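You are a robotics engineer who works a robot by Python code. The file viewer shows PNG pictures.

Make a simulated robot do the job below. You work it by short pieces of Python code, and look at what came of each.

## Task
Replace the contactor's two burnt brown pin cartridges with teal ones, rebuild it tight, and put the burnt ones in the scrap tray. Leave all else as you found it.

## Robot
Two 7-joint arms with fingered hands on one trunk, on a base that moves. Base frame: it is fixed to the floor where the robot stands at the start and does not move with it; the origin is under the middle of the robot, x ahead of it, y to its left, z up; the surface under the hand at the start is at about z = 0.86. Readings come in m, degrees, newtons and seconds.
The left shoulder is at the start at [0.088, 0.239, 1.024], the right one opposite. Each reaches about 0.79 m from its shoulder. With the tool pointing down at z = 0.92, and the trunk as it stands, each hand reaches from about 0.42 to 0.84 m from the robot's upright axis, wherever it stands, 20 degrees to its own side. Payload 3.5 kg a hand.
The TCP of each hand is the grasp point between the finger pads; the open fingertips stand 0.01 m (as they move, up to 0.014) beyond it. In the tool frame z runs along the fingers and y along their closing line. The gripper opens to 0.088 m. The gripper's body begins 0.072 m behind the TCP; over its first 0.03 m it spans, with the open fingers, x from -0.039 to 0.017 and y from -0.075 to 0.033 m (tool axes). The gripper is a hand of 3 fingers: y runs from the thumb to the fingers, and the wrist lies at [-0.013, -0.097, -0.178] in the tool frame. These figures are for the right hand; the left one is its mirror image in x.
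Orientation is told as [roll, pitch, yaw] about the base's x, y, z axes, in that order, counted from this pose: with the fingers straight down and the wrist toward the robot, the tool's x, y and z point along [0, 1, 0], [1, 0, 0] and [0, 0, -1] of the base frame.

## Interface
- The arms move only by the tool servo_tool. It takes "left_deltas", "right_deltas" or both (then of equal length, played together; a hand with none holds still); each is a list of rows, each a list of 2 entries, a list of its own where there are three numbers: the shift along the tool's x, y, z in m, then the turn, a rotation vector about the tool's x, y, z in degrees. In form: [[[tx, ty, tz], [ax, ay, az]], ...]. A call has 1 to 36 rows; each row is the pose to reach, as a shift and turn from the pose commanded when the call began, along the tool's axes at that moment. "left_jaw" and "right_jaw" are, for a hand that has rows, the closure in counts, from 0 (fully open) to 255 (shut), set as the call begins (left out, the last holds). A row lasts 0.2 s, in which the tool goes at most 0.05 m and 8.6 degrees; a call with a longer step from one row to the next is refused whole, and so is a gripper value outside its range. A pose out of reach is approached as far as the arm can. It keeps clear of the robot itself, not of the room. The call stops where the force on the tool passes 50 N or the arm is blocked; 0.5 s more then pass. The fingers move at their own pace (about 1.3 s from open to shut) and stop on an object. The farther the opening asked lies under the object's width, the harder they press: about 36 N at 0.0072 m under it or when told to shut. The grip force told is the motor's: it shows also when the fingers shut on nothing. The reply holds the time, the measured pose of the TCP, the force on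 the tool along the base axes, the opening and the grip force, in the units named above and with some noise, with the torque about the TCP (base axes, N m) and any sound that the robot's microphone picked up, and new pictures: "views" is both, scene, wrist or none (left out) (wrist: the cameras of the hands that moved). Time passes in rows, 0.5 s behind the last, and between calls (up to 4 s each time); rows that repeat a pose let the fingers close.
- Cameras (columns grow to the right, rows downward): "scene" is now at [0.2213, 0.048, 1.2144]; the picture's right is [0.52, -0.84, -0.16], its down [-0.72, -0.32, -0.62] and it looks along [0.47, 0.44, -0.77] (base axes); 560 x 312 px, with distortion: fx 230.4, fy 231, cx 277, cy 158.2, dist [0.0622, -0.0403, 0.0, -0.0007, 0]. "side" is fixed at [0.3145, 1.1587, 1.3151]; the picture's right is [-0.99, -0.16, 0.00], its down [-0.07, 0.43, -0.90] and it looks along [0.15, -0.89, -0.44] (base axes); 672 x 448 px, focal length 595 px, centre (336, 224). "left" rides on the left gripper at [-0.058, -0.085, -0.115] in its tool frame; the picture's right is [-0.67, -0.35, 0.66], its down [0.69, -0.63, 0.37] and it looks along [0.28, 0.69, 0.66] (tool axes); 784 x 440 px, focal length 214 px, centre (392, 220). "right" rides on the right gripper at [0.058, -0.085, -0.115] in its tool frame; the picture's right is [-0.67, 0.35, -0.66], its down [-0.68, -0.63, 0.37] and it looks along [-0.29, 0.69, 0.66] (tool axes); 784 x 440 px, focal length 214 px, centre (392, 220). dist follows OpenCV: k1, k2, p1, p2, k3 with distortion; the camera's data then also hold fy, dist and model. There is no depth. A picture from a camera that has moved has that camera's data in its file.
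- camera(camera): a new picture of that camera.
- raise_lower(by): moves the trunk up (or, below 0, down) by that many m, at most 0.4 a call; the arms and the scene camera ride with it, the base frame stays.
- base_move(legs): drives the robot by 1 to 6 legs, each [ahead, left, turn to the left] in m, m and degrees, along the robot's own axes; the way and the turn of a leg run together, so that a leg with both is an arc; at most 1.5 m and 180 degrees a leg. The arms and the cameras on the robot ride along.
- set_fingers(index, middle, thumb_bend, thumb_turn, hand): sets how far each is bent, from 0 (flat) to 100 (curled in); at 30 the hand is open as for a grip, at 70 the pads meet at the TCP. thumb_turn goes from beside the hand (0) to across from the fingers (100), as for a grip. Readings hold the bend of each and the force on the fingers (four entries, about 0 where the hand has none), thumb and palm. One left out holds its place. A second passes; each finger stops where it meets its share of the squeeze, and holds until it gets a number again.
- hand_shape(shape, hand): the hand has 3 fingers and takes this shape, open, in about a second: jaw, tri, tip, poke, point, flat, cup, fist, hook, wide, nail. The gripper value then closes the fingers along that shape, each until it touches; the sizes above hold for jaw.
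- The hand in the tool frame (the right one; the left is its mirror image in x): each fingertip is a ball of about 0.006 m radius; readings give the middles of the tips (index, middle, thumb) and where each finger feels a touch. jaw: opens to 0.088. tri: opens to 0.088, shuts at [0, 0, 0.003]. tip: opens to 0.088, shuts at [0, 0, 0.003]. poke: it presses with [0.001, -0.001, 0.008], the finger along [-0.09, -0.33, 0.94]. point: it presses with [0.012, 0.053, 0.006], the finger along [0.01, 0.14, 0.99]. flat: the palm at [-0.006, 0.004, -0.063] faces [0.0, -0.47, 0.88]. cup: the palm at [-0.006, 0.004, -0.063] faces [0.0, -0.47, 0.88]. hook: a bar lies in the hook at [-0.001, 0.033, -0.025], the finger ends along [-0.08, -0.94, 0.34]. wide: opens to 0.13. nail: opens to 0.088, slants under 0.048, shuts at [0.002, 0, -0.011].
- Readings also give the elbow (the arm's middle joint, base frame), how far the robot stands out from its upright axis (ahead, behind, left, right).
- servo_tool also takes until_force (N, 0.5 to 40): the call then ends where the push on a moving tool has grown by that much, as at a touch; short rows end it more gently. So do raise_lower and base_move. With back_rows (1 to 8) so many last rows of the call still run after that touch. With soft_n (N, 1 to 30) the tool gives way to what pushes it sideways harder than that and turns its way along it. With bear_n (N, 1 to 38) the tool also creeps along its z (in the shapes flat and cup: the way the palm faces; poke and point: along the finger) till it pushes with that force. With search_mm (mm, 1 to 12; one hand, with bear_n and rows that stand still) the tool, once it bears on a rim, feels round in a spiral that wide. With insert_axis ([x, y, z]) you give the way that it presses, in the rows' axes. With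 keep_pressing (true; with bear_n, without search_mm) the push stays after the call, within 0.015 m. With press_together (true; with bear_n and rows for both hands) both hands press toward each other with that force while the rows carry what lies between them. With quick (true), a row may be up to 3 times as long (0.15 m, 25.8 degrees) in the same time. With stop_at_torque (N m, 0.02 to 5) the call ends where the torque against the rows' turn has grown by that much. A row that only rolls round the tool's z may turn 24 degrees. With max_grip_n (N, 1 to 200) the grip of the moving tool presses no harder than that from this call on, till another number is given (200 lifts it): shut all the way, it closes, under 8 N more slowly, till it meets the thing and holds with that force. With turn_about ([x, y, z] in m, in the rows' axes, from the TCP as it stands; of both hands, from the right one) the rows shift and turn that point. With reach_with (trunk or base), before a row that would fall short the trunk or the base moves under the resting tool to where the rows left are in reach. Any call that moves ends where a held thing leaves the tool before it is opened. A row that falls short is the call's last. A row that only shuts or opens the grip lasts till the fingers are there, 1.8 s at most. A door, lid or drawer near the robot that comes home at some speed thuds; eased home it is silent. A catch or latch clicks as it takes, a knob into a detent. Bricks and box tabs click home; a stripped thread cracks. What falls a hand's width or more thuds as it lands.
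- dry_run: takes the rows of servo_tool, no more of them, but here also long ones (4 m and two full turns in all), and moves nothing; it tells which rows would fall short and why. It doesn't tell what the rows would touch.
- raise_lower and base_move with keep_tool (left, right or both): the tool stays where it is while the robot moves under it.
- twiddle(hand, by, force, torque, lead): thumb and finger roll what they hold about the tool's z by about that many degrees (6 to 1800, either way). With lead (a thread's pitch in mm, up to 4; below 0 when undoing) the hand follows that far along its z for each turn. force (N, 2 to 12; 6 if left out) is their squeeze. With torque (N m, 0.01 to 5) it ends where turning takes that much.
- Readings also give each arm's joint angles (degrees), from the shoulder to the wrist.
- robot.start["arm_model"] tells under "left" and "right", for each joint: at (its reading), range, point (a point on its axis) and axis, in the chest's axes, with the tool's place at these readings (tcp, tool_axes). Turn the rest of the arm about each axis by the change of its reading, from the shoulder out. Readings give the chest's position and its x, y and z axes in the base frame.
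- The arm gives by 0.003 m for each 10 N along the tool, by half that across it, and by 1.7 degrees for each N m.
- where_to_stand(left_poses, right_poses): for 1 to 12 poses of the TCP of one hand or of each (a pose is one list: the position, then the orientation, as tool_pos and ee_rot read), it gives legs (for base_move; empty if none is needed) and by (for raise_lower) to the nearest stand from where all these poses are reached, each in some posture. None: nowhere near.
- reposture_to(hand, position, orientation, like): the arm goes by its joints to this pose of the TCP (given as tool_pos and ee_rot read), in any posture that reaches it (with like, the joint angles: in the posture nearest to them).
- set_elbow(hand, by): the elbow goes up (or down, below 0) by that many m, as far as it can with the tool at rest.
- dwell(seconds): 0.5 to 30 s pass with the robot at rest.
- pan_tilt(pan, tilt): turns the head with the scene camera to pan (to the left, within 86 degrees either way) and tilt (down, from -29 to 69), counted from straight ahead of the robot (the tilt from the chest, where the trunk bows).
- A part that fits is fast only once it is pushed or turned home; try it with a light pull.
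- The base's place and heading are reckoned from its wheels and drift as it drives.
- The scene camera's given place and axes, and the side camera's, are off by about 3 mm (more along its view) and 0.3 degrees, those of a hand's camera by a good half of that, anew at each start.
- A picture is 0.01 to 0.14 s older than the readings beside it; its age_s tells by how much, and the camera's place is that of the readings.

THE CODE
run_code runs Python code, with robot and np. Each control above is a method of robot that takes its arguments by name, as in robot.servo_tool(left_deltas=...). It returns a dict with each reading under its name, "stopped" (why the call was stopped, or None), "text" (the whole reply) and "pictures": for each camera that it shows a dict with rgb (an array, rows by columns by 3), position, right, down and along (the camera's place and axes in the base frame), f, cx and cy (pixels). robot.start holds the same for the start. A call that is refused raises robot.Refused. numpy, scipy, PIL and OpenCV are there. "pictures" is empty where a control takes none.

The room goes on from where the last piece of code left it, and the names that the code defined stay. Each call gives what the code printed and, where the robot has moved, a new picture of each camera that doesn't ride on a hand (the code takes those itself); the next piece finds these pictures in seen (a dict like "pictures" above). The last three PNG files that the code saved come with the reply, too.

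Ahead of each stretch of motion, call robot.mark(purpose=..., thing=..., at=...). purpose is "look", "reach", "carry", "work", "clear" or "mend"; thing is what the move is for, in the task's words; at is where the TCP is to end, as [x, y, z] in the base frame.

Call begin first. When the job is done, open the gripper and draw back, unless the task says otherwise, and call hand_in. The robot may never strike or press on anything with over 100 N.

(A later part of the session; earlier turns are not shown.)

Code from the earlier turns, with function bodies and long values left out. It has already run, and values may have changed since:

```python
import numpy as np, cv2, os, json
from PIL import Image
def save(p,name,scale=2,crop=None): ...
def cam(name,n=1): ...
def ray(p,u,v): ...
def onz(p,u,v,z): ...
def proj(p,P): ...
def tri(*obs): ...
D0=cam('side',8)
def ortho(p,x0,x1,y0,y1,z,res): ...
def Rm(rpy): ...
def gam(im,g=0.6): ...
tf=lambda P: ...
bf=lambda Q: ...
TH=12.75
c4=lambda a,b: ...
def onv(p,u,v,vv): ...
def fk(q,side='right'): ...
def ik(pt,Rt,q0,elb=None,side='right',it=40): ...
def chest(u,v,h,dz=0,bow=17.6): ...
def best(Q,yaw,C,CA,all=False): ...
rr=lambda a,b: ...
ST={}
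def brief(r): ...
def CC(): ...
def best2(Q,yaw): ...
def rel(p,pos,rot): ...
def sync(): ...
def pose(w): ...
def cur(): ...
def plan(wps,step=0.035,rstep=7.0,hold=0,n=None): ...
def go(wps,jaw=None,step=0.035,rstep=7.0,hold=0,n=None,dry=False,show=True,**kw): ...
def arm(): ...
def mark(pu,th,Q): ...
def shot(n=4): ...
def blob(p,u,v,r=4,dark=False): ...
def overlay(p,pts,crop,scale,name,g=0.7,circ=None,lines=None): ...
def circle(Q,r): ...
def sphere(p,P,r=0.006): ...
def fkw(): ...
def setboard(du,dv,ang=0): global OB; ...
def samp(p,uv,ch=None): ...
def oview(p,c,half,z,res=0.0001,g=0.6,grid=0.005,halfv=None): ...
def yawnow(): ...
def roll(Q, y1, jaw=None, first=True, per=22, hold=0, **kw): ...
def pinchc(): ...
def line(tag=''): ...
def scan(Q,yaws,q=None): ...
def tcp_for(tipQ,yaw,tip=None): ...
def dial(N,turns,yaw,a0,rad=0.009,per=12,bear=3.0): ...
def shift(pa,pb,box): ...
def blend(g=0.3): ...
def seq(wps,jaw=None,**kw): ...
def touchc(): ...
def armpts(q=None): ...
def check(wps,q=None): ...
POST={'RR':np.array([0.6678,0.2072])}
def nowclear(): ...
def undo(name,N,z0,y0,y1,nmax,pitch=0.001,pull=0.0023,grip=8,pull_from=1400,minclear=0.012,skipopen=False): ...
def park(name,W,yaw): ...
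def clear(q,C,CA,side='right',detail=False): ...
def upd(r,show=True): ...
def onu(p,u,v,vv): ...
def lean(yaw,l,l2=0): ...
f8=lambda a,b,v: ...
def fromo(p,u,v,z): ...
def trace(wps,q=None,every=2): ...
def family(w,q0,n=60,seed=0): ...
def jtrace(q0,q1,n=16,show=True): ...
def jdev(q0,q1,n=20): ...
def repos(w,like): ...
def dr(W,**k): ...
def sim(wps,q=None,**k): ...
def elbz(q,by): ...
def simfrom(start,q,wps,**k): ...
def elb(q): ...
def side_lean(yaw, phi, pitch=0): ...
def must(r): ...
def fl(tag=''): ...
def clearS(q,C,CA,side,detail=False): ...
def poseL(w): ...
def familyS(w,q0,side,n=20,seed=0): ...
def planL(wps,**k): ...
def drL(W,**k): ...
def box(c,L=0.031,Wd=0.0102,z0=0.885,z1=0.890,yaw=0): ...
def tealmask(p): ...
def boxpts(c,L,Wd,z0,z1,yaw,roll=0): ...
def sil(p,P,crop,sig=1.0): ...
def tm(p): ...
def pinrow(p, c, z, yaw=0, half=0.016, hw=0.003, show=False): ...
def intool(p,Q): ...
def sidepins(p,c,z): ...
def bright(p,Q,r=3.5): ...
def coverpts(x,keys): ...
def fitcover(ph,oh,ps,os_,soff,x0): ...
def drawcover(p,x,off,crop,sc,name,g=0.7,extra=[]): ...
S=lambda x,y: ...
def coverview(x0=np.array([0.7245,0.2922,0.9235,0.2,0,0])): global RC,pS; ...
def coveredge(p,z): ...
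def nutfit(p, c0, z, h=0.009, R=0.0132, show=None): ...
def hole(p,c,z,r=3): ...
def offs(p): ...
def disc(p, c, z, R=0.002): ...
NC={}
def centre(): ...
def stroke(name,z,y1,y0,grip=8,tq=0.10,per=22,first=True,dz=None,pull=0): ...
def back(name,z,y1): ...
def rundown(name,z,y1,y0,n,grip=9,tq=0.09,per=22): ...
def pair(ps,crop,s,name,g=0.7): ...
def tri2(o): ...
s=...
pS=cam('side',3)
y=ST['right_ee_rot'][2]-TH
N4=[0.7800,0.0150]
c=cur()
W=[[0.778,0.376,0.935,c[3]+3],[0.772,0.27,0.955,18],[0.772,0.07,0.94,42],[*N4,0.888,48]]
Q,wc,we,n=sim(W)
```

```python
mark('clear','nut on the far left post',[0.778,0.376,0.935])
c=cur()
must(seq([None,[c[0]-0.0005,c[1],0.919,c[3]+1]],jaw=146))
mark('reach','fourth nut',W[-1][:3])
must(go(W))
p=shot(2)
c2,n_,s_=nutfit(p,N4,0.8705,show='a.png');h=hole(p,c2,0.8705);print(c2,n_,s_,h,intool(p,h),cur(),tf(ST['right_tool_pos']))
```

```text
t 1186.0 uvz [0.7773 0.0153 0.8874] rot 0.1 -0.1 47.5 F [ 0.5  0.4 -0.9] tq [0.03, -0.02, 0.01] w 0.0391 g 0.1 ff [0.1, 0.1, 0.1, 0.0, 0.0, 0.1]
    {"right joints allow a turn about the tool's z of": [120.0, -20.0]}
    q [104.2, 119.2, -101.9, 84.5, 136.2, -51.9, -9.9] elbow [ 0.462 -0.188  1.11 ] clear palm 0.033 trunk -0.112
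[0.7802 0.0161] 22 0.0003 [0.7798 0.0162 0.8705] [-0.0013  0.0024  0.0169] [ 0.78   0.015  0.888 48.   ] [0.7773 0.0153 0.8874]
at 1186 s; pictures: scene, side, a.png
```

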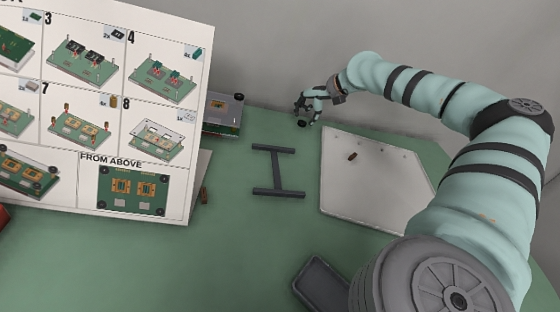

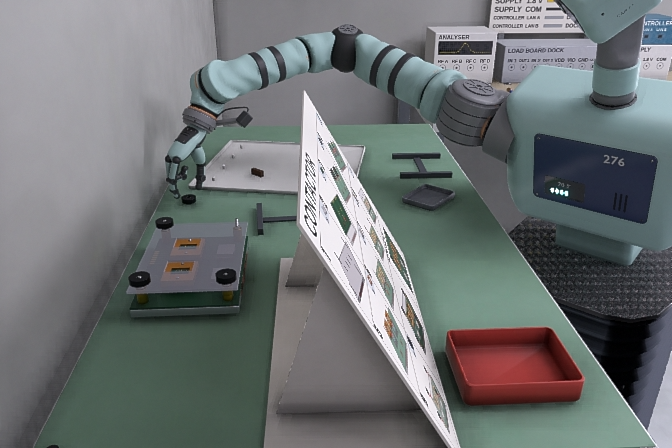

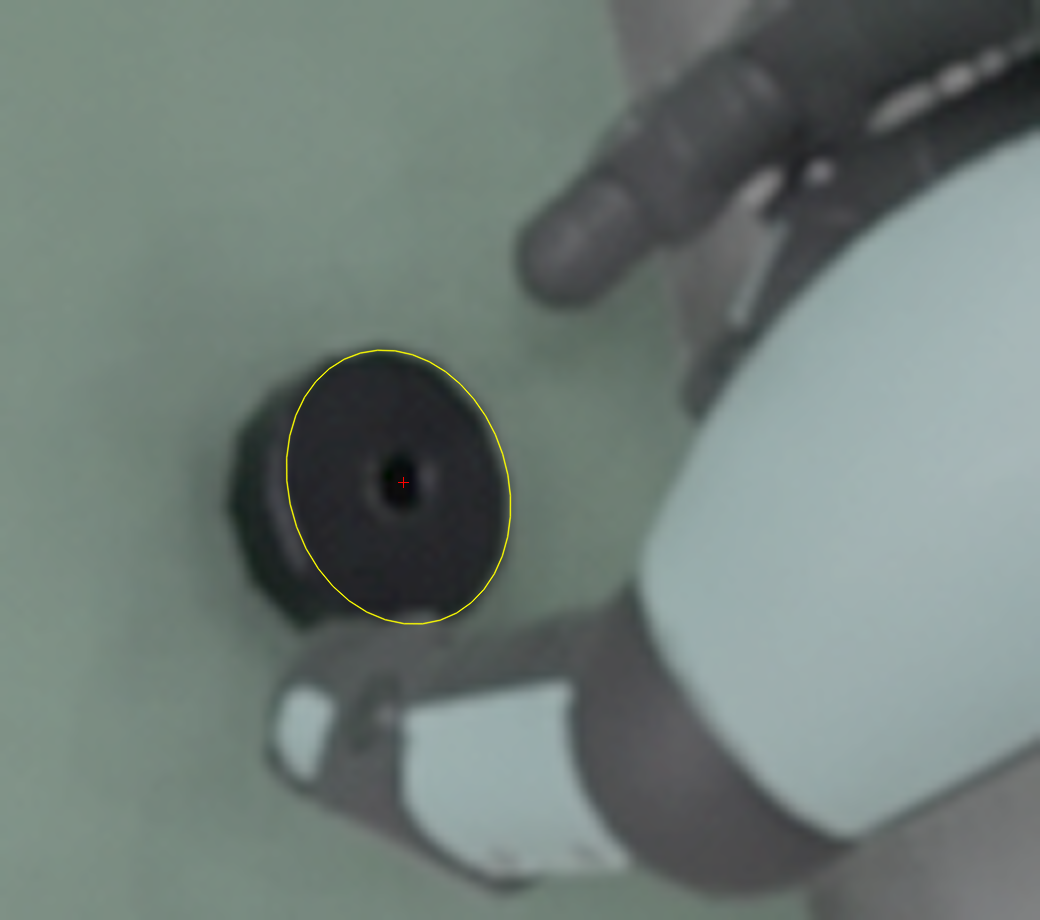

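```python
N4=[0.7817,0.0152]
r=go([[*N4,0.879,48],[*N4,0.8685,48]],step=0.005,until_force=2.5)
z_=tf(ST['right_tool_pos'])[2]
assert z_<0.872
must(seq([None],jaw=255,max_grip_n=9)); line()
print(ST['right_touch'],centre(),ST['right_finger forces'])
p=shot(2);h=hole(p,centre(),0.8705);print(h,intool(p,h))
save(p,'a.png',6,[330,200,460,320])
c=cur()
W=[[c[0]-0.001,c[1],0.895,48],[0.75,0.07,0.94,60],[0.68,0.18,0.947,92],[0.6678,0.2072,0.930,100]]
Q,wc,we,n=sim(W);print(Q[::4].round(),Q[-1].round(),wc,we,n)
C,CA=CC()
for rng in (range(100,140,6),range(100,0,-8)):
    q=Q[-1]
    for y in rng:
        p1,R1=pose([0.6678,0.2072,0.915,y]);q,e=ik(CA.T@(p1-C),CA.T@R1,q,it=40);d=clear(q,C,CA,detail=True);k=min(d,key=d.get)
        print(y,q.round(),round(e,4),k,round(d[k],3))
```

```text
STOPPED: stopped in row 5 (right hand): the force on the tool changed by as much as was asked; the commanded pose now lies on the row's line, as far along as the tool got
t 1187.8 uvz [0.7781 0.0159 0.8714] rot 0.1 -0.1 47.5 F [0.1 0.6 0.1] tq [0.01, -0.01, 0.01] w 0.0388 g 0.1 ff [0.0, 0.0, 0.1, 0.1, 0.0, 0.0]
    {"right joints allow a turn about the tool's z of": [130.0, -20.0], 'stopped in row 5 (right hand)': "the force on the tool changed by as much as was asked; the commanded pose now lies on the row's line, as far along as the tool got"}
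    q [102.9, 118.2, -104.0, 84.7, 136.9, -48.0, -12.4] elbow [ 0.467 -0.187  1.112] clear palm 0.033 trunk -0.112
 t 1188.7 [0.7782 0.0158 0.8715] [0.1, -0.1] 47.5 F [-0.2 -0.3  0. ] tz 0.04 w 0.0249 g 3.1 pc [0.7777 0.0152 0.8682]
[[0.0007, 0.0143, 0.0049], None, [0.0003, -0.0126, 0.0028]] [0.7784 0.0168] [1.2, 0.0, 0.1, 0.1, 0.9, 0.0]
[0.7812 0.0169 0.8705] [-0.0015  0.0028  0.001 ]
[[ 104.  118. -101.   84.  136.  -52.  -10.]
 [ 109.  115.  -94.   88.  141.  -66.  -11.]
 [ 111.  105.  -93.   89.  151.  -73.  -24.]] [110. 101. -93.  88. 155. -72. -31.] 0.03106464807676881 1.4997266816905137e-07 11
100 [108. 101. -94.  89. 154. -70. -33.] 0.0 disc 0.095
106 [108.  99. -93.  86. 159. -74. -39.] 0.0 disc 0.085
112 [103.  97. -88.  83. 161. -80. -42.] 0.0058 disc 0.076
118 [ 93.  95. -74.  79. 161. -88. -43.] 0.013 disc 0.068
124 [ 82.  91. -58.  76. 161. -98. -42.] 0.0115 disc 0.06
130 [  75.   86.  -44.   72.  161. -110.  -39.] 0.0081 disc 0.052
136 [  71.   80.  -33.   69.  161. -123.  -34.] 0.0097 disc 0.046
100 [108. 101. -94.  89. 154. -70. -33.] 0.0 disc 0.095
92 [109. 103. -94.  93. 147. -64. -24.] 0.0 upper 0.103
84 [110. 104. -95.  97. 139. -59. -14.] 0.0 upper 0.103
76 [111. 106. -96. 101. 131. -56.  -2.] 0.0 upper 0.103
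68 [112. 106. -96. 104. 121. -55.  12.] 0.0 cam 0.098
60 [113. 107. -96. 107. 113. -55.  27.] 0.0 cam 0.082
52 [113. 107. -96. 110. 105. -58.  41.] 0.0 cam 0.067
44 [114. 106. -96. 112.  99. -62.  56.] 0.0 cam 0.052
36 [115. 105. -96. 113.  96. -67.  69.] 0.0 cam 0.039
28 [115. 104. -96. 114.  93. -73.  82.] 0.0 cam 0.028
20 [116. 102. -96. 115.  93. -80.  94.] 0.0 cam 0.022
12 [117. 100. -97. 115.  94. -87. 105.] 0.0 cam 0.024
4 [118.  97. -97. 114.  97. -94. 116.] 0.0 disc 0.016
at 1189 s; pictures: scene, side, a.png
```

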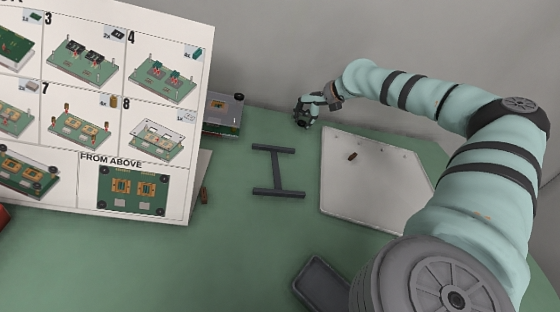

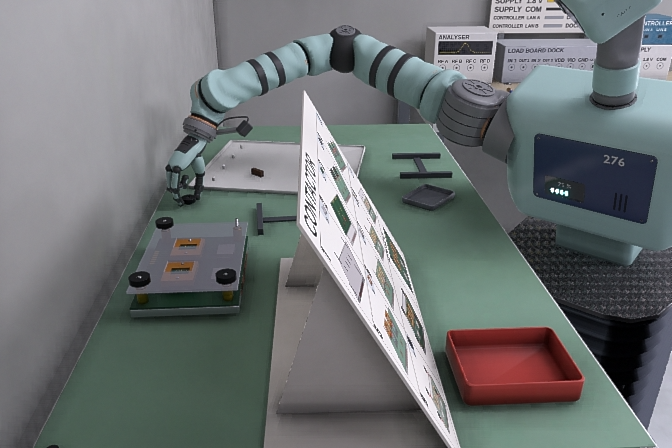

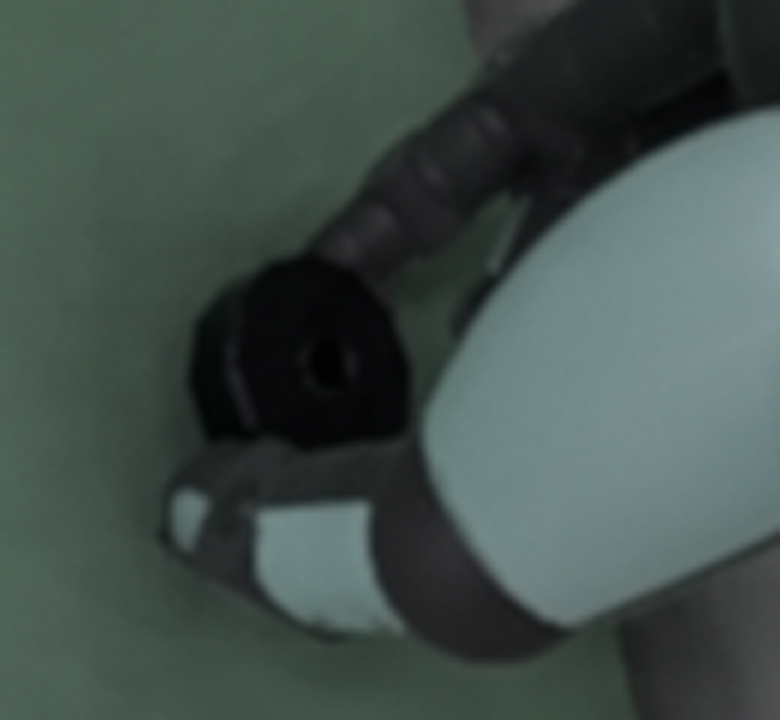

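```python
must(seq([None],jaw=255,max_grip_n=9)); line(); print(ST['right_touch'])
assert ST['right_grip_force']>7 and ST['right_gripper_width']>0.016
W=[[c[0]-0.001,c[1],0.895,48],[0.75,0.07,0.94,60],[0.68,0.18,0.947,94],[0.6678,0.2072,0.930,104]]
t=dr(W,step=0.03);print(t);assert 'every row' in t[1]
mark('carry','fourth nut to the near right post',W[-1][:3])
must(go(W,step=0.03))
p=shot(3);pS=cam('side',4);q=offs(pS)
tc=tf(ST['right_tool_pos']);h=hole(p,tc[:2],tc[2]+0.001);print('hole',h,intool(p,h),'tcp',tc,ST['right_touch'],centre())
Image.fromarray(oview(p,POST['RR'],0.022,0.8995,res=0.00007,g=0.6,grid=0.005)).save('a.png')
overlay(q,[bf([*POST['RR'],z]) for z in (0.8995,0.9155)]+[bf(h)],[212,195,262,245],16,'b.png',g=0.6,lines=[circle([*h[:2],h[2]],0.0132),circle([*h[:2],h[2]-0.008],0.0132)])
```

```text
t 1189.4 [0.7782 0.0157 0.8715] [0.1, -0.1] 47.5 F [-0.4 -0.6  0.2] tz -0.02 w 0.0229 g 9.2 pc [0.7774 0.0153 0.8688]
[[0.0003, 0.0133, 0.0034], None, [-0.0006, -0.0135, 0.0021]]
(12, 'every row is in reach')
t 1192.4 uvz [0.667  0.2054 0.9281] rot 0.2 0.1 104.2 F [ 0.2 -0.5 -0.5] tq [0.0, 0.01, -0.02] w 0.0227 g 9.1 ff [7.6, 0.1, 0.0, 0.0, 7.5, 0.1]
    {"right joints allow a turn about the tool's z of": [160.0, -10.0]}
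    q [107.8, 100.3, -91.3, 87.2, 157.6, -75.3, -34.9] elbow [ 0.519 -0.104  1.115] clear disc 0.09 trunk -0.112
hole [0.6687 0.2081 0.9291] [-0.0023  0.0022 -0.001 ] tcp [0.667  0.2054 0.9281] [[-0.0003, 0.0132, 0.0035], None, [-0.0005, -0.013, 0.0023]] [0.6673 0.2056]
at 1192 s; pictures: scene, side, a.png, b.png
```

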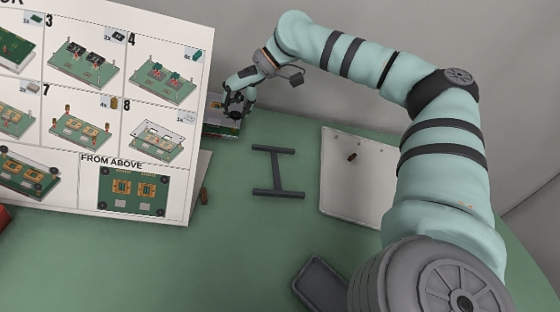

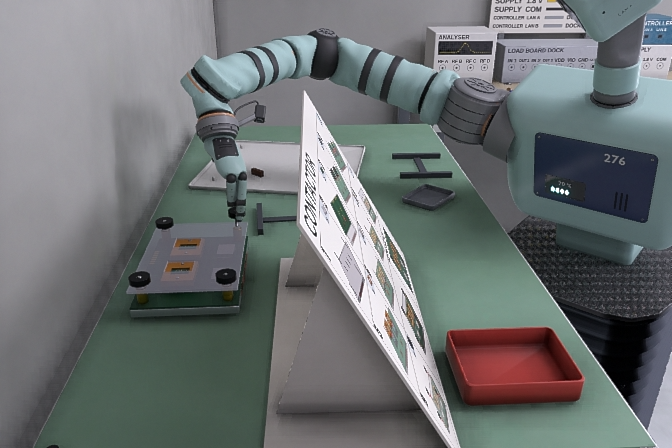

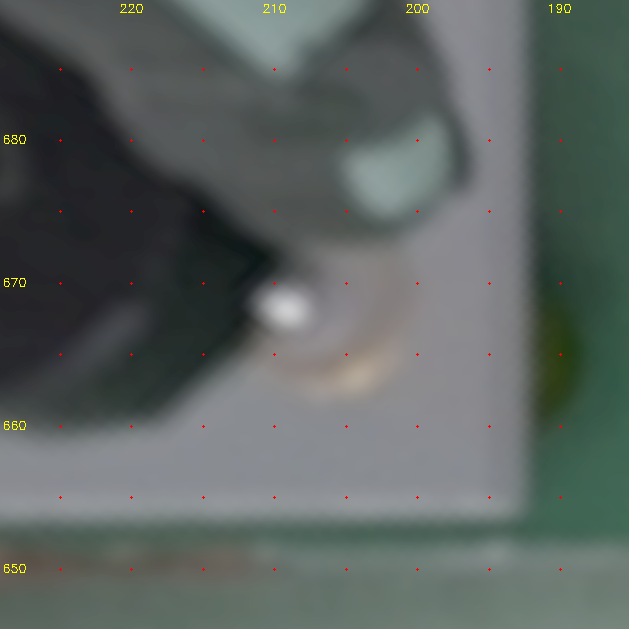

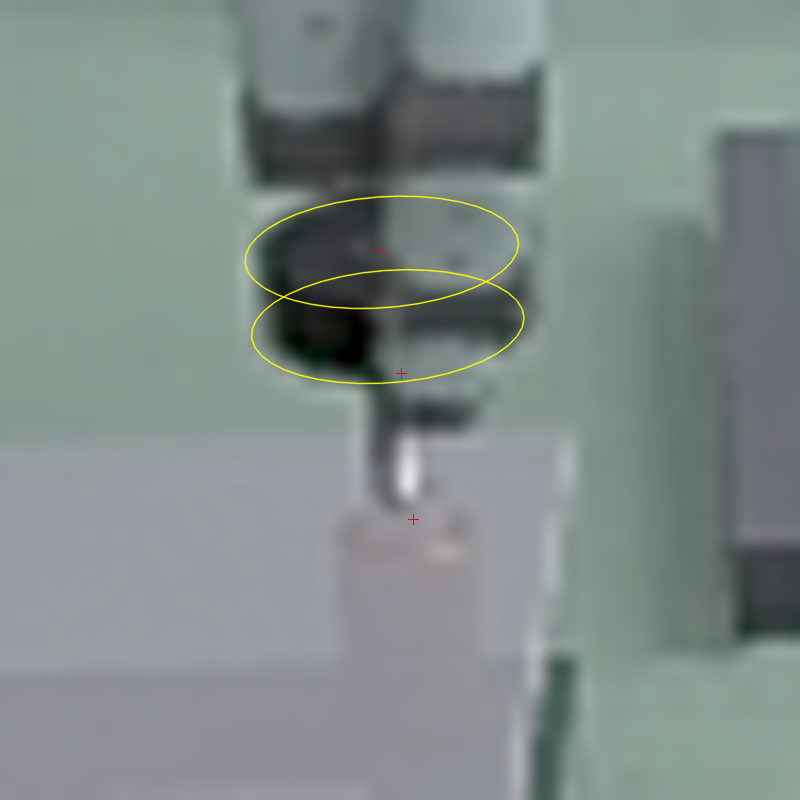

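```python
xh=proj(p,bf(h))
P_,e=tri((p,*xh),(q,212+391/16,195+242/16));H=tf(P_);print('hole',H,e,intool(p,H))
xr=proj(p,bf([0.6690,0.2067,0.8995]))
P_,e=tri((p,*xr),(q,212+405/16,195+527/16));Rg=tf(P_);print('ring',Rg,e)
print(Rg[:2]-H[:2],cur())
```

```text
hole [0.6681 0.2074 0.9299] [array([-0.3, -0.3]), array([-0.2, -0.1])] [-0.0016  0.0017 -0.0018]
ring [0.6689 0.2072 0.8987] [array([-0.2, -0.2]), array([-0.2, -0. ])]
[ 0.0008 -0.0002] [  0.6678   0.2072   0.93   104.    ]
at 1192 s; pictures: none, as the robot has not moved
```

```python
mark('carry','fourth nut onto the near right post',[0.6685,0.207,0.916])
r=go([[0.6686,0.2070,0.927,104],[0.6686,0.2070,0.9155,104]],step=0.003,until_force=1.8)
print(cur(),ST['right_touch'],centre())
p=shot(2);pS=cam('side',3)
save(p,'a.png',6,[330,200,460,320]);pair([D0,pS],[207,195,267,255],8,'b.png')
```

```text
STOPPED: stopped in row 7 (right hand): the force on the tool changed by as much as was asked; the commanded pose now lies on the row's line, as far along as the tool got
t 1194.2 uvz [0.6673 0.2063 0.9167] rot 0.2 0.0 104.0 F [0.4 0.7 0. ] tq [0.02, 0.0, 0.0] w 0.022 g 8.6 ff [8.3, 0.1, 0.0, 0.0, 7.5, 0.1]
    {"right joints allow a turn about the tool's z of": [160.0, -10.0], 'stopped in row 7 (right hand)': "the force on the tool changed by as much as was asked; the commanded pose now lies on the row's line, as far along as the tool got"}
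    q [106.4, 100.3, -91.3, 87.7, 157.2, -73.6, -36.3] elbow [ 0.516 -0.109  1.112] clear disc 0.09 trunk -0.113
[  0.6673   0.2063   0.9167 104.05  ] [[-0.0005, 0.0128, 0.003], None, [-0.0001, -0.0134, 0.0022]] [0.6677 0.2061]
at 1194 s; pictures: scene, side, a.png, b.png
```

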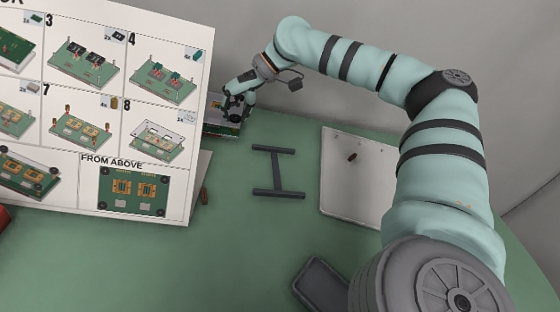

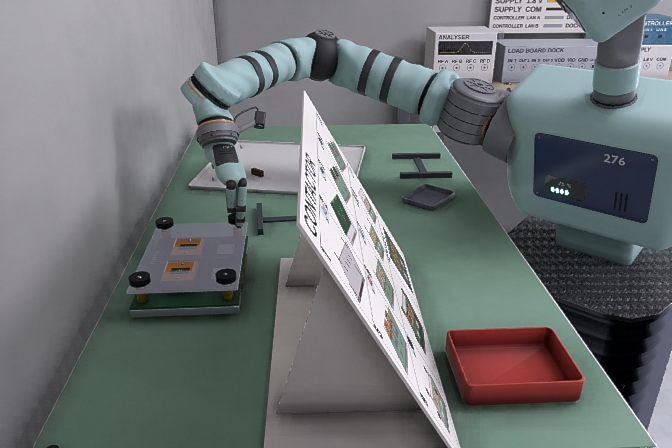

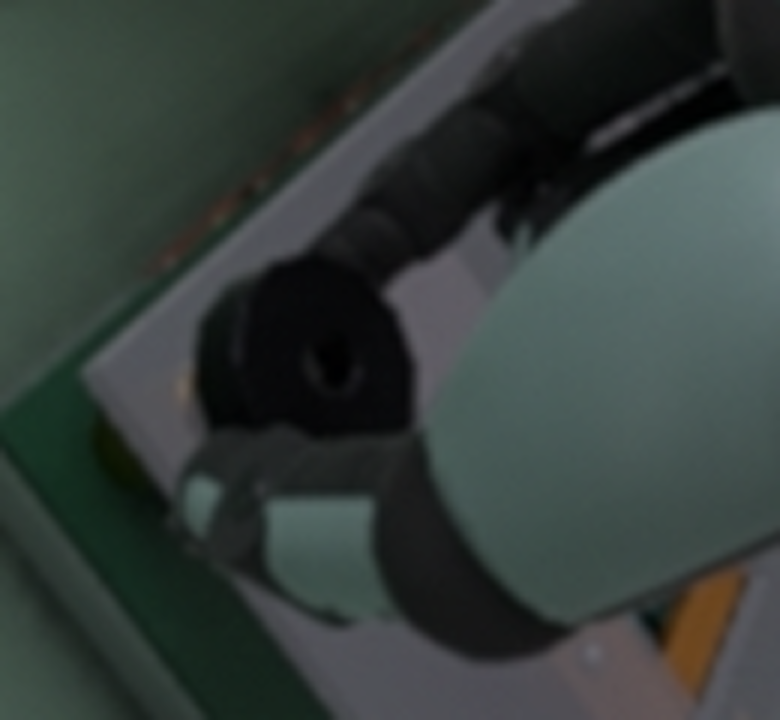

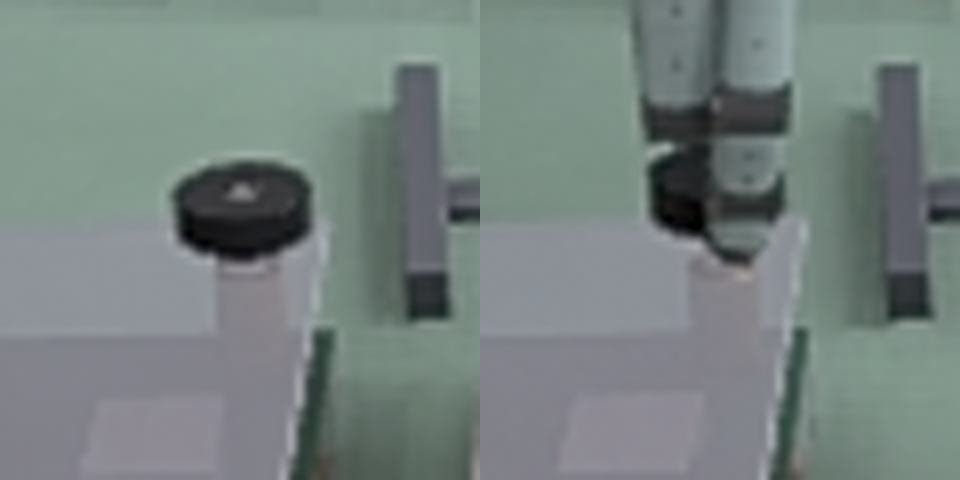

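```python
NC['RR']=np.array([0.6682,0.2067])
mark('work','nut on the near right post',[0.668,0.207,0.916])
r=stroke('RR',0.9161,104.05,34,grip=9,tq=0.09,per=14,first=False,dz=0.0006)
print(ST['right_joint angles'],ST['right_touch'])
assert not r['stopped']
s=rundown('RR',0.9157,112,32,4,per=20)
print(s,ST['right_joint angles'],ST['right_touch'],ST['right_elbow'])
if s=='on':
    c=cur()
    r=go([[c[0],c[1],c[2]+0.0025,c[3]]],step=0.001,until_force=2.5)
p=shot(2);pS=cam('side',3)
pair([D0,pS],[207,195,267,255],8,'b.png')
```

```text
RR 70 t 1195.8 [0.669  0.2058 0.9181] 34 F [-1.   0.6  1. ] w 0.0206 g 8.8 tz 0.01 c [0.6682 0.2066] tz_ 0.0027 0.036
[108.2, 106.0, -88.4, 114.2, 95.1, -69.0, 71.8] [[0.0007, 0.0128, 0.0019], None, [0.0015, -0.0132, 0.0035]]
RR 150 t 1201.0 [0.6691 0.2053 0.9156] 32 F [-2.2 -2.7  0.7] w 0.0198 g 9.3 tz 0.02 c [0.6692 0.2057] tz_ 0.003 0.034
      trunk -0.113 [0.0125, 0.1346, 1.0221] [-0.0171, 0.0761, 59.9]
RR 230 t 1205.8 [0.6691 0.2058 0.9151] 32 F [-0.1 -0.8 -0.6] w 0.0207 g 6.7 tz 0.03 c [0.6693 0.2055] tz_ 0.0029 0.034
      trunk -0.113 [0.0123, 0.1338, 1.0241] [-0.0171, 0.0761, 59.9]
RR 310 t 1210.7 [0.6683 0.2062 0.9166] 32 F [ 0.4  1.2 -0.6] w 0.0185 g 8.9 tz -0.03 c [0.6682 0.2058] tz_ 0.003 0.035
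      trunk -0.113 [0.0122, 0.1329, 1.0259] [-0.0171, 0.0761, 59.9]
RR 390 t 1215.7 [0.6688 0.2066 0.915 ] 32 F [-0.7  1.8  0.8] w 0.0207 g 9.1 tz 0.02 c [0.669  0.2069] tz_ 0.0024 0.032
      trunk -0.113 [0.0111, 0.1339, 1.024] [-0.0171, 0.0761, 59.9]
on [110.6, 105.5, -91.1, 114.6, 94.1, -70.5, 75.9] [[-0.0005, 0.0132, 0.0028], None, [0.0008, -0.0126, 0.0019]] [0.5225, -0.0135, 1.1172]
t 1216.6 uvz [0.6686 0.206  0.9158] rot -0.2 -0.1 31.8 F [-1.6  1.7 -0.8] tq [0.04, -0.02, 0.0] w 0.0203 g 9.2 ff [8.5, 0.0, 0.0, 0.0, 8.7, 0.0]
    {"right joints allow a turn about the tool's z of": [90.0, -80.0]}
    q [110.7, 105.6, -90.9, 114.6, 94.5, -70.7, 75.6] elbow [ 0.507 -0.128  1.117] clear cam 0.032 trunk -0.113
at 1217 s; pictures: scene, side, b.png
```

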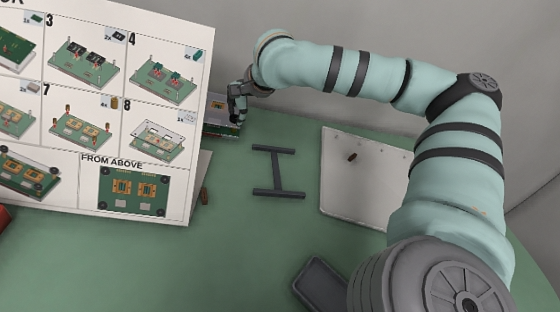

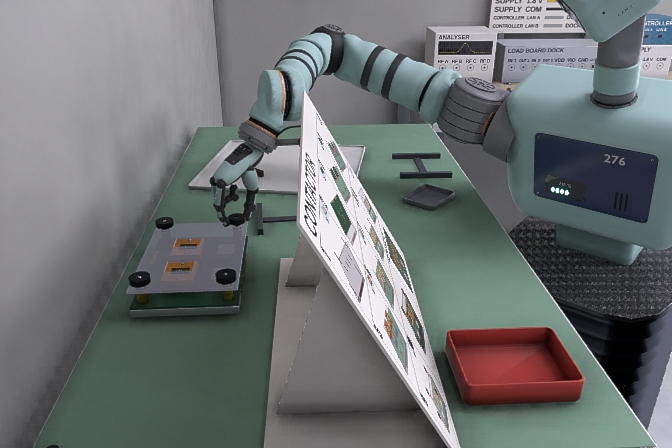

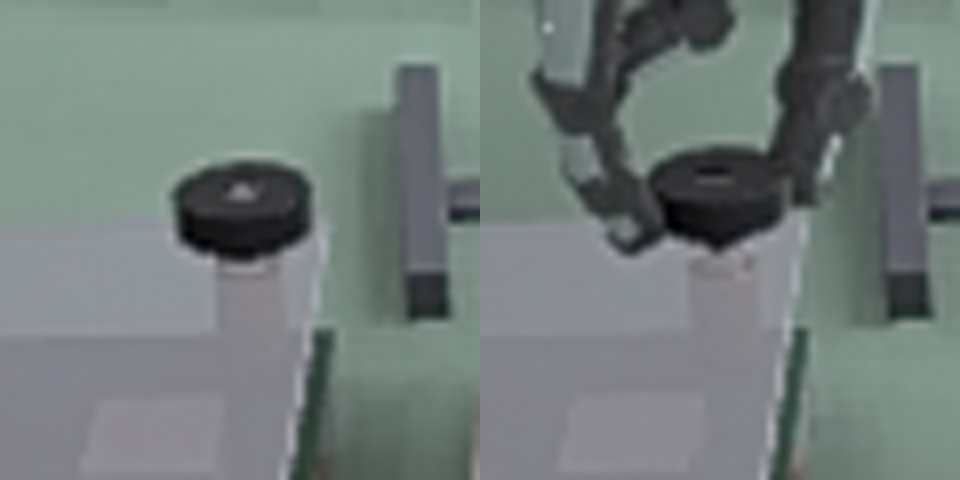

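```python
s=rundown('RR',0.9152,114,32,5,per=21)
if s=='on': s=rundown('RR',0.9147,114,32,5,per=21)
print(s,ST['right_joint angles'],ST['right_elbow'])
p=shot(2);pS=cam('side',3)
save(p,'a.png',6,[330,200,460,320]);pair([D0,pS],[207,195,267,255],8,'b.png')
```

```text
RR 473 t 1221.4 [0.6695 0.2066 0.9144] 32 F [-0.5 -0.4 -1.8] w 0.0152 g 9.2 tz 0.01 c [0.6693 0.2064] tz_ 0.0027 0.034
      trunk -0.113 [0.013, 0.1335, 1.0247] [-0.0171, 0.0761, 59.9]
trouble [110.7, 105.3, -91.3, 114.4, 94.5, -70.4, 75.6] [0.5226, -0.0131, 1.1191]
at 1221 s; pictures: scene, side, a.png, b.png
```

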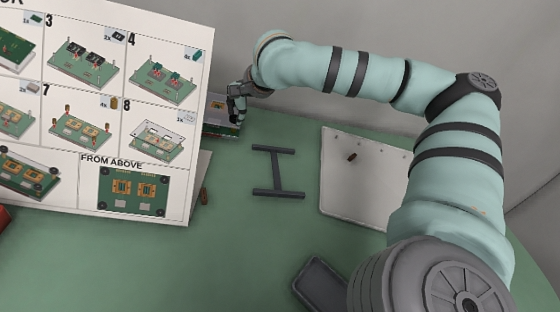

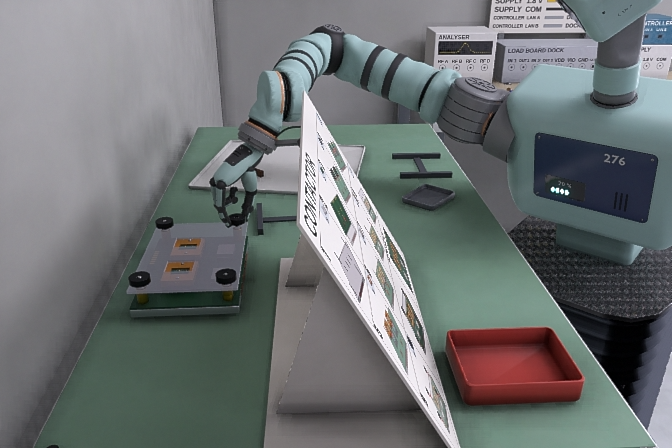

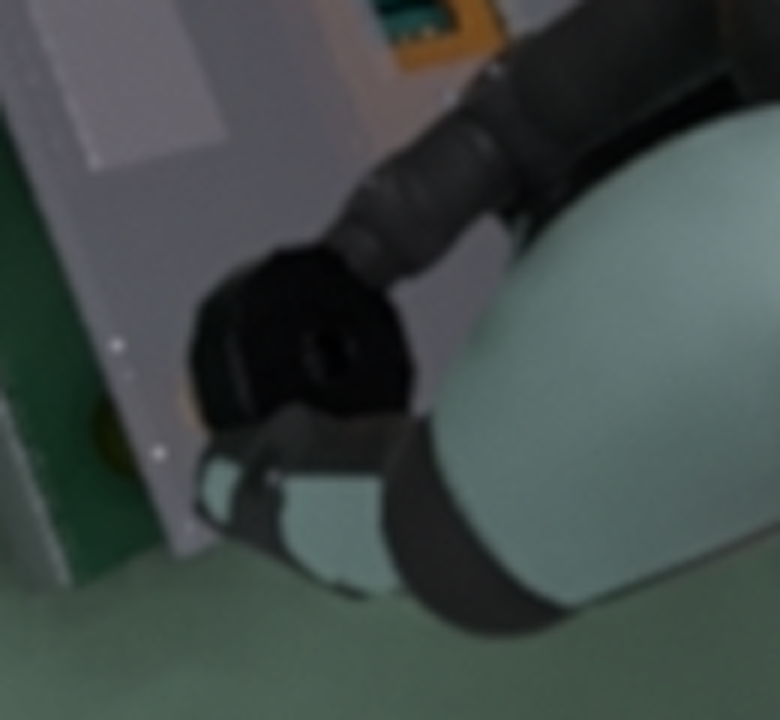

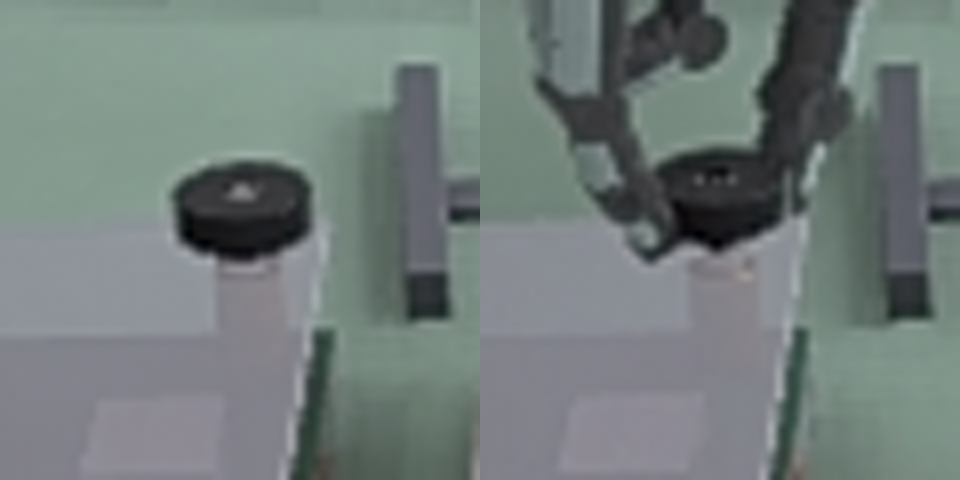

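```python
def rundown(name,z,y1,y0,n,grip=9,tq=0.09,per=22):
    for i in range(n):
        back(name,z,y1)
        r=stroke(name,z,y1,y0,grip=grip,tq=tq,per=per)
        if r['stopped']: return 'stopped'
        if ST['right_gripper_width']<0.013 or ST['trunk travel left (down, up)'][0]<-0.123 or nowclear()<0.018: return 'trouble'
    return 'on'
s=rundown('RR',0.9152,114,32,5,per=21)
if s=='on': s=rundown('RR',0.9147,114,32,5,per=21)
print(s,ST['right_joint angles'],ST['right_elbow'])
p=shot(2);pS=cam('side',3)
save(p,'a.png',6,[330,200,460,320]);pair([D0,pS],[207,195,267,255],8,'b.png')
```

```text
RR 554 t 1226.3 [0.6692 0.2063 0.9145] 32 F [-0.2 -1.7 -0.1] w 0.02 g 8.9 tz 0.02 c [0.6692 0.2069] tz_ 0.0028 0.035
RR 636 t 1231.1 [0.6691 0.2069 0.9157] 32 F [-1.5  1.  -0.4] w 0.0221 g 9.2 tz 0.04 c [0.6688 0.2067] tz_ 0.0029 0.033
RR 719 t 1235.4 [0.6684 0.206  0.9154] 32 F [-1.2  0.6  0. ] w 0.0209 g 8.7 tz 0.02 c [0.6684 0.2054] tz_ 0.0028 0.033
RR 801 t 1240.0 [0.6688 0.2083 0.9148] 32 F [2.2 1.7 0.7] w 0.0192 g 9.3 tz 0.03 c [0.6688 0.2084] tz_ 0.003 0.034
RR 883 t 1245.3 [0.6697 0.2063 0.9144] 32 F [-0.6 -1.5 -0.8] w 0.0184 g 9.3 tz -0.01 c [0.6697 0.2065] tz_ 0.0025 0.034
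RR 965 t 1250.4 [0.668  0.2074 0.9138] 32 F [-0.8  0.4 -1.7] w 0.0171 g 9.1 tz 0.04 c [0.6685 0.2071] tz_ 0.0022 0.032
RR 1047 t 1255.4 [0.6681 0.2069 0.9133] 32 F [1.4 1.5 0.2] w 0.018 g 8.8 tz 0.05 c [0.6682 0.2068] tz_ 0.0028 0.033
RR 1129 t 1260.0 [0.6695 0.2072 0.9134] 32 F [-0.9 -1.  -0.9] w 0.0219 g 8.6 tz 0.0 c [0.6685 0.2066] tz_ 0.0016 0.034
RR 1211 t 1264.7 [0.6687 0.2075 0.9138] 32 F [ 1.1  1.6 -0.2] w 0.0174 g 9.0 tz 0.04 c [0.669  0.2077] tz_ 0.0025 0.033
RR 1293 t 1270.3 [0.6674 0.2059 0.9145] 32 F [ 1.6  0.8 -0.6] w 0.022 g 6.0 tz 0.03 c [0.668  0.2059] tz_ 0.0028 0.034
on [105.5, 105.5, -86.1, 114.6, 94.4, -70.2, 75.1] [0.5217, -0.0203, 1.1179]
at 1270 s; pictures: scene, side, a.png, b.png
```

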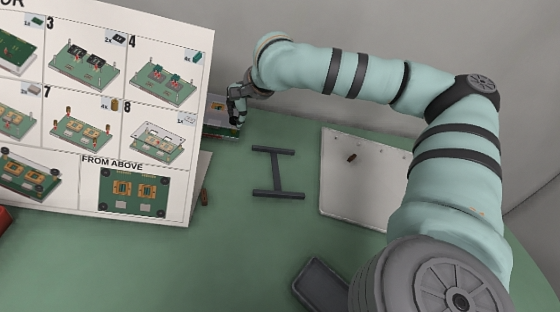

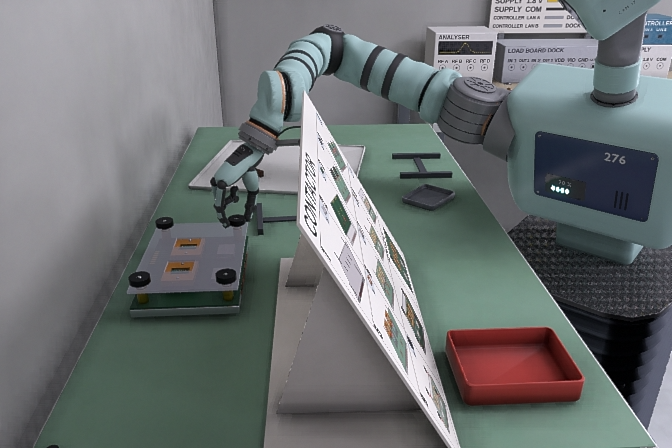

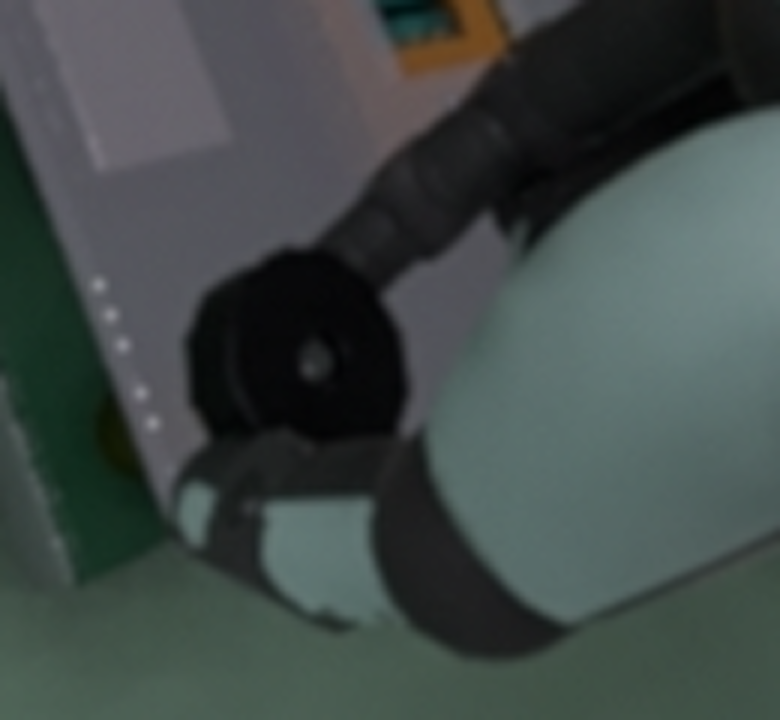

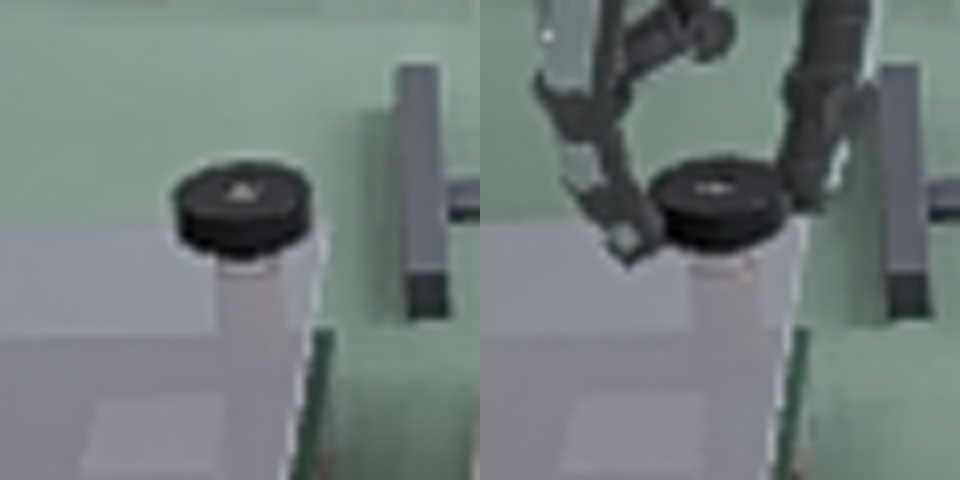

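```python
s=rundown('RR',0.9146,114,34,7,per=20)
print(s,ST['right_joint angles'],ST['right_elbow'])
p=shot(2);pS=cam('side',3)
save(p,'a.png',6,[330,200,460,320]);pair([D0,pS],[207,195,267,255],8,'b.png')
```

```text
RR 1373 t 1274.9 [0.6687 0.208  0.9143] 34 F [-0.9  1.8 -0.8] w 0.0213 g 9.3 tz 0.0 c [0.6674 0.2074] tz_ 0.0026 0.036
RR 1453 t 1279.6 [0.6696 0.208  0.9155] 34 F [0.4 3.4 0.6] w 0.0191 g 9.4 tz 0.05 c [0.668  0.2076] tz_ 0.0032 0.036
RR 1533 t 1284.2 [0.6696 0.2082 0.9164] 34 F [ 1.6 -0.9 -0.2] w 0.0217 g 9.3 tz 0.03 c [0.6678 0.2082] tz_ 0.0023 0.035
RR 1613 t 1288.9 [0.6696 0.2065 0.914 ] 34 F [ 2.5 -2.5  0.4] w 0.0214 g 9.1 tz 0.03 c [0.6685 0.2066] tz_ 0.003 0.037
STOPPED stopped in row 5 (right hand): the torque grew by the amount asked; the commanded pose is now the measured one
RR 1693 t 1293.5 [0.669  0.2081 0.9138] 34 F [ 0.9 -0.5  0.9] w 0.0211 g 8.8 tz 0.16 c [0.6686 0.2069] tz_ 0.0029 0.036
stopped [98.3, 105.4, -78.4, 114.1, 95.3, -69.6, 72.2] [0.5226, -0.0172, 1.1169]
at 1294 s; pictures: scene, side, a.png, b.png
```

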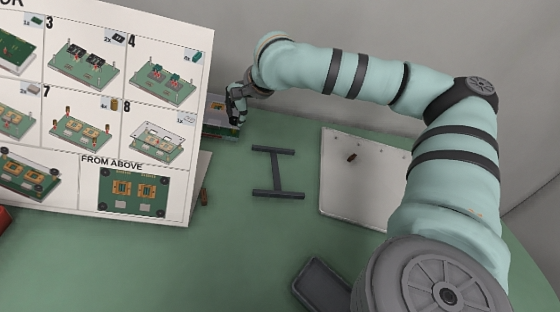

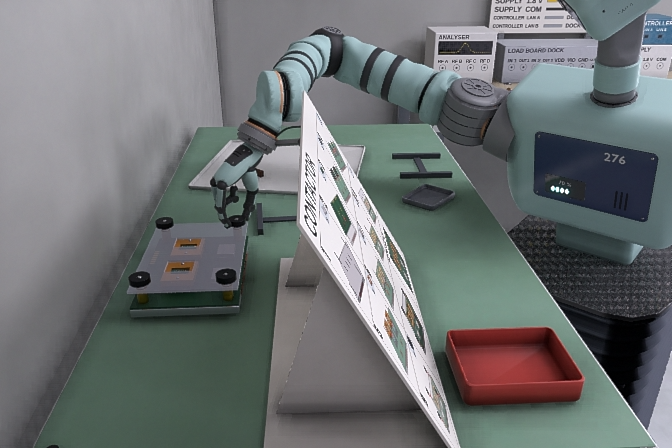

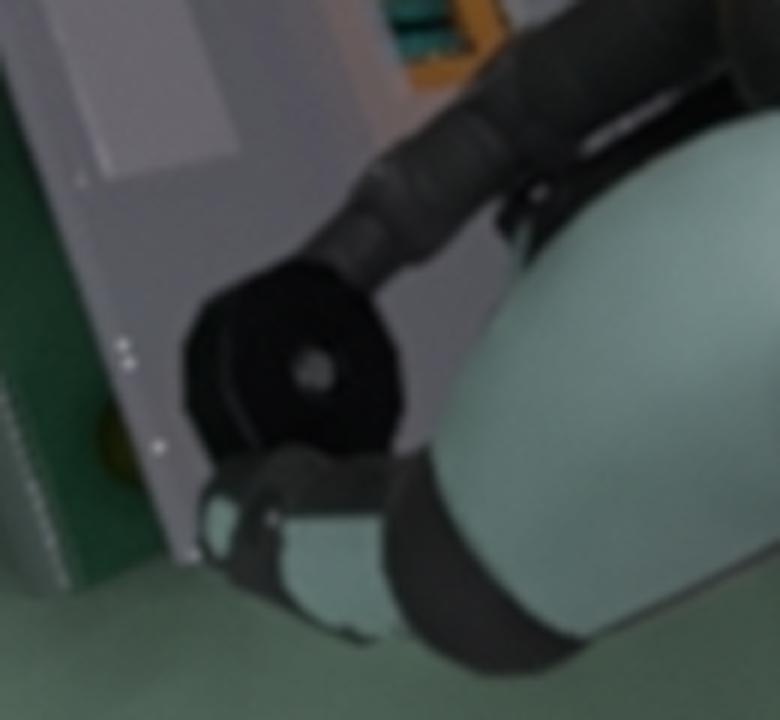

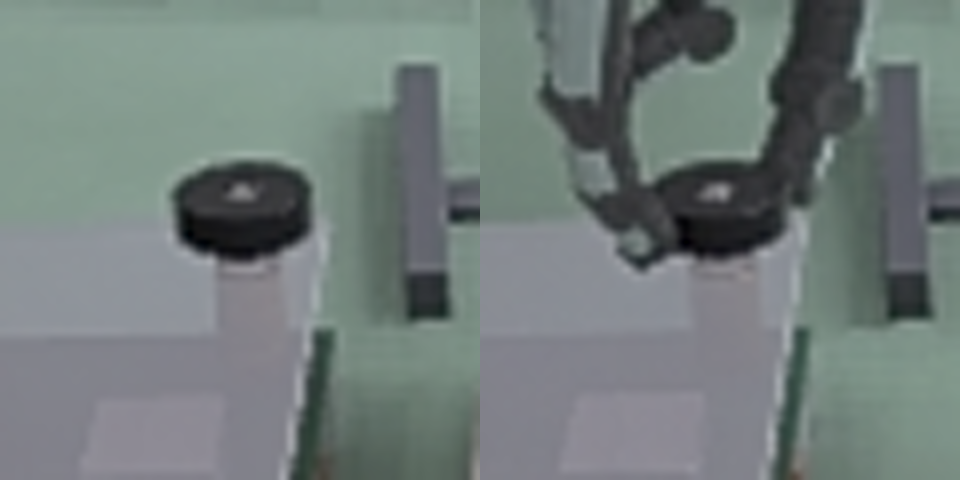

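```python
y=ST['right_ee_rot'][2]-TH
r=stroke('RR',0.9138,y,y-5,grip=13,tq=0.04,per=2.5,first=True,dz=0)
c=cur()
W=[[0.670,0.207,0.935,c[3]+3],[0.725,0.207,0.942,38],[0.7800,0.2072,0.932,42],[0.7800,0.2072,0.9148,42]]
Q,wc,we,n=sim(W);print(Q[::3].round(),Q[-1].round(),wc,we,n);print(dr(W))
```

```text
RR 1698 t 1294.4 [0.6688 0.2076 0.9136] 29 F [2.4 1.  0. ] w 0.0203 g 13.4 tz 0.15 c [0.6693 0.2065] tz_ 0.0026 0.029
[[100. 105. -77. 113.  98. -75.  74.]
 [ 98.  98. -77.  87. 109. -66.  41.]] [ 95.  95. -78.  82. 110. -61.  34.] 0.027223384833853347 2.6510188582463763e-07 6
(6, 'every row is in reach')
at 1294 s; pictures: scene, side
```

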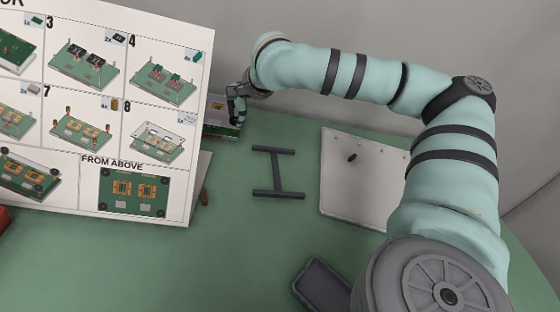

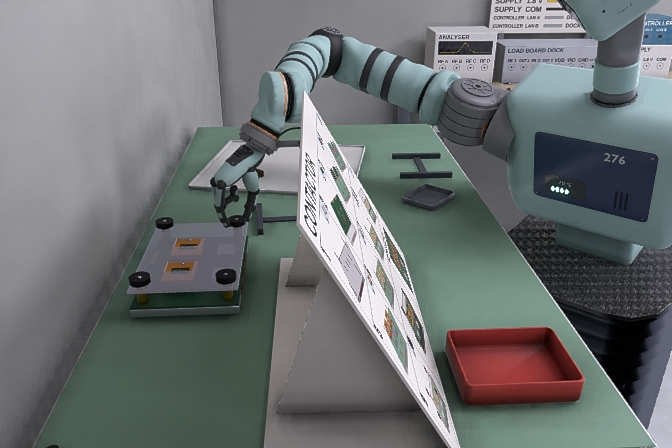

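```python
pa=p;p=shot(4)
def poly(p,c,z=0.9150,a_rng=(-100,100)):
    cam_=tf(p['position']);g=p['rgb'].astype(np.float32).mean(2)
    return oview(p,c,0.02,z,res=0.00007,g=0.45,grid=0)
Image.fromarray(np.hstack([poly(pa,NC['RR']),poly(p,NC['RR'])])).save('a.png')
```

```text
at 1294 s; pictures: a.png
```

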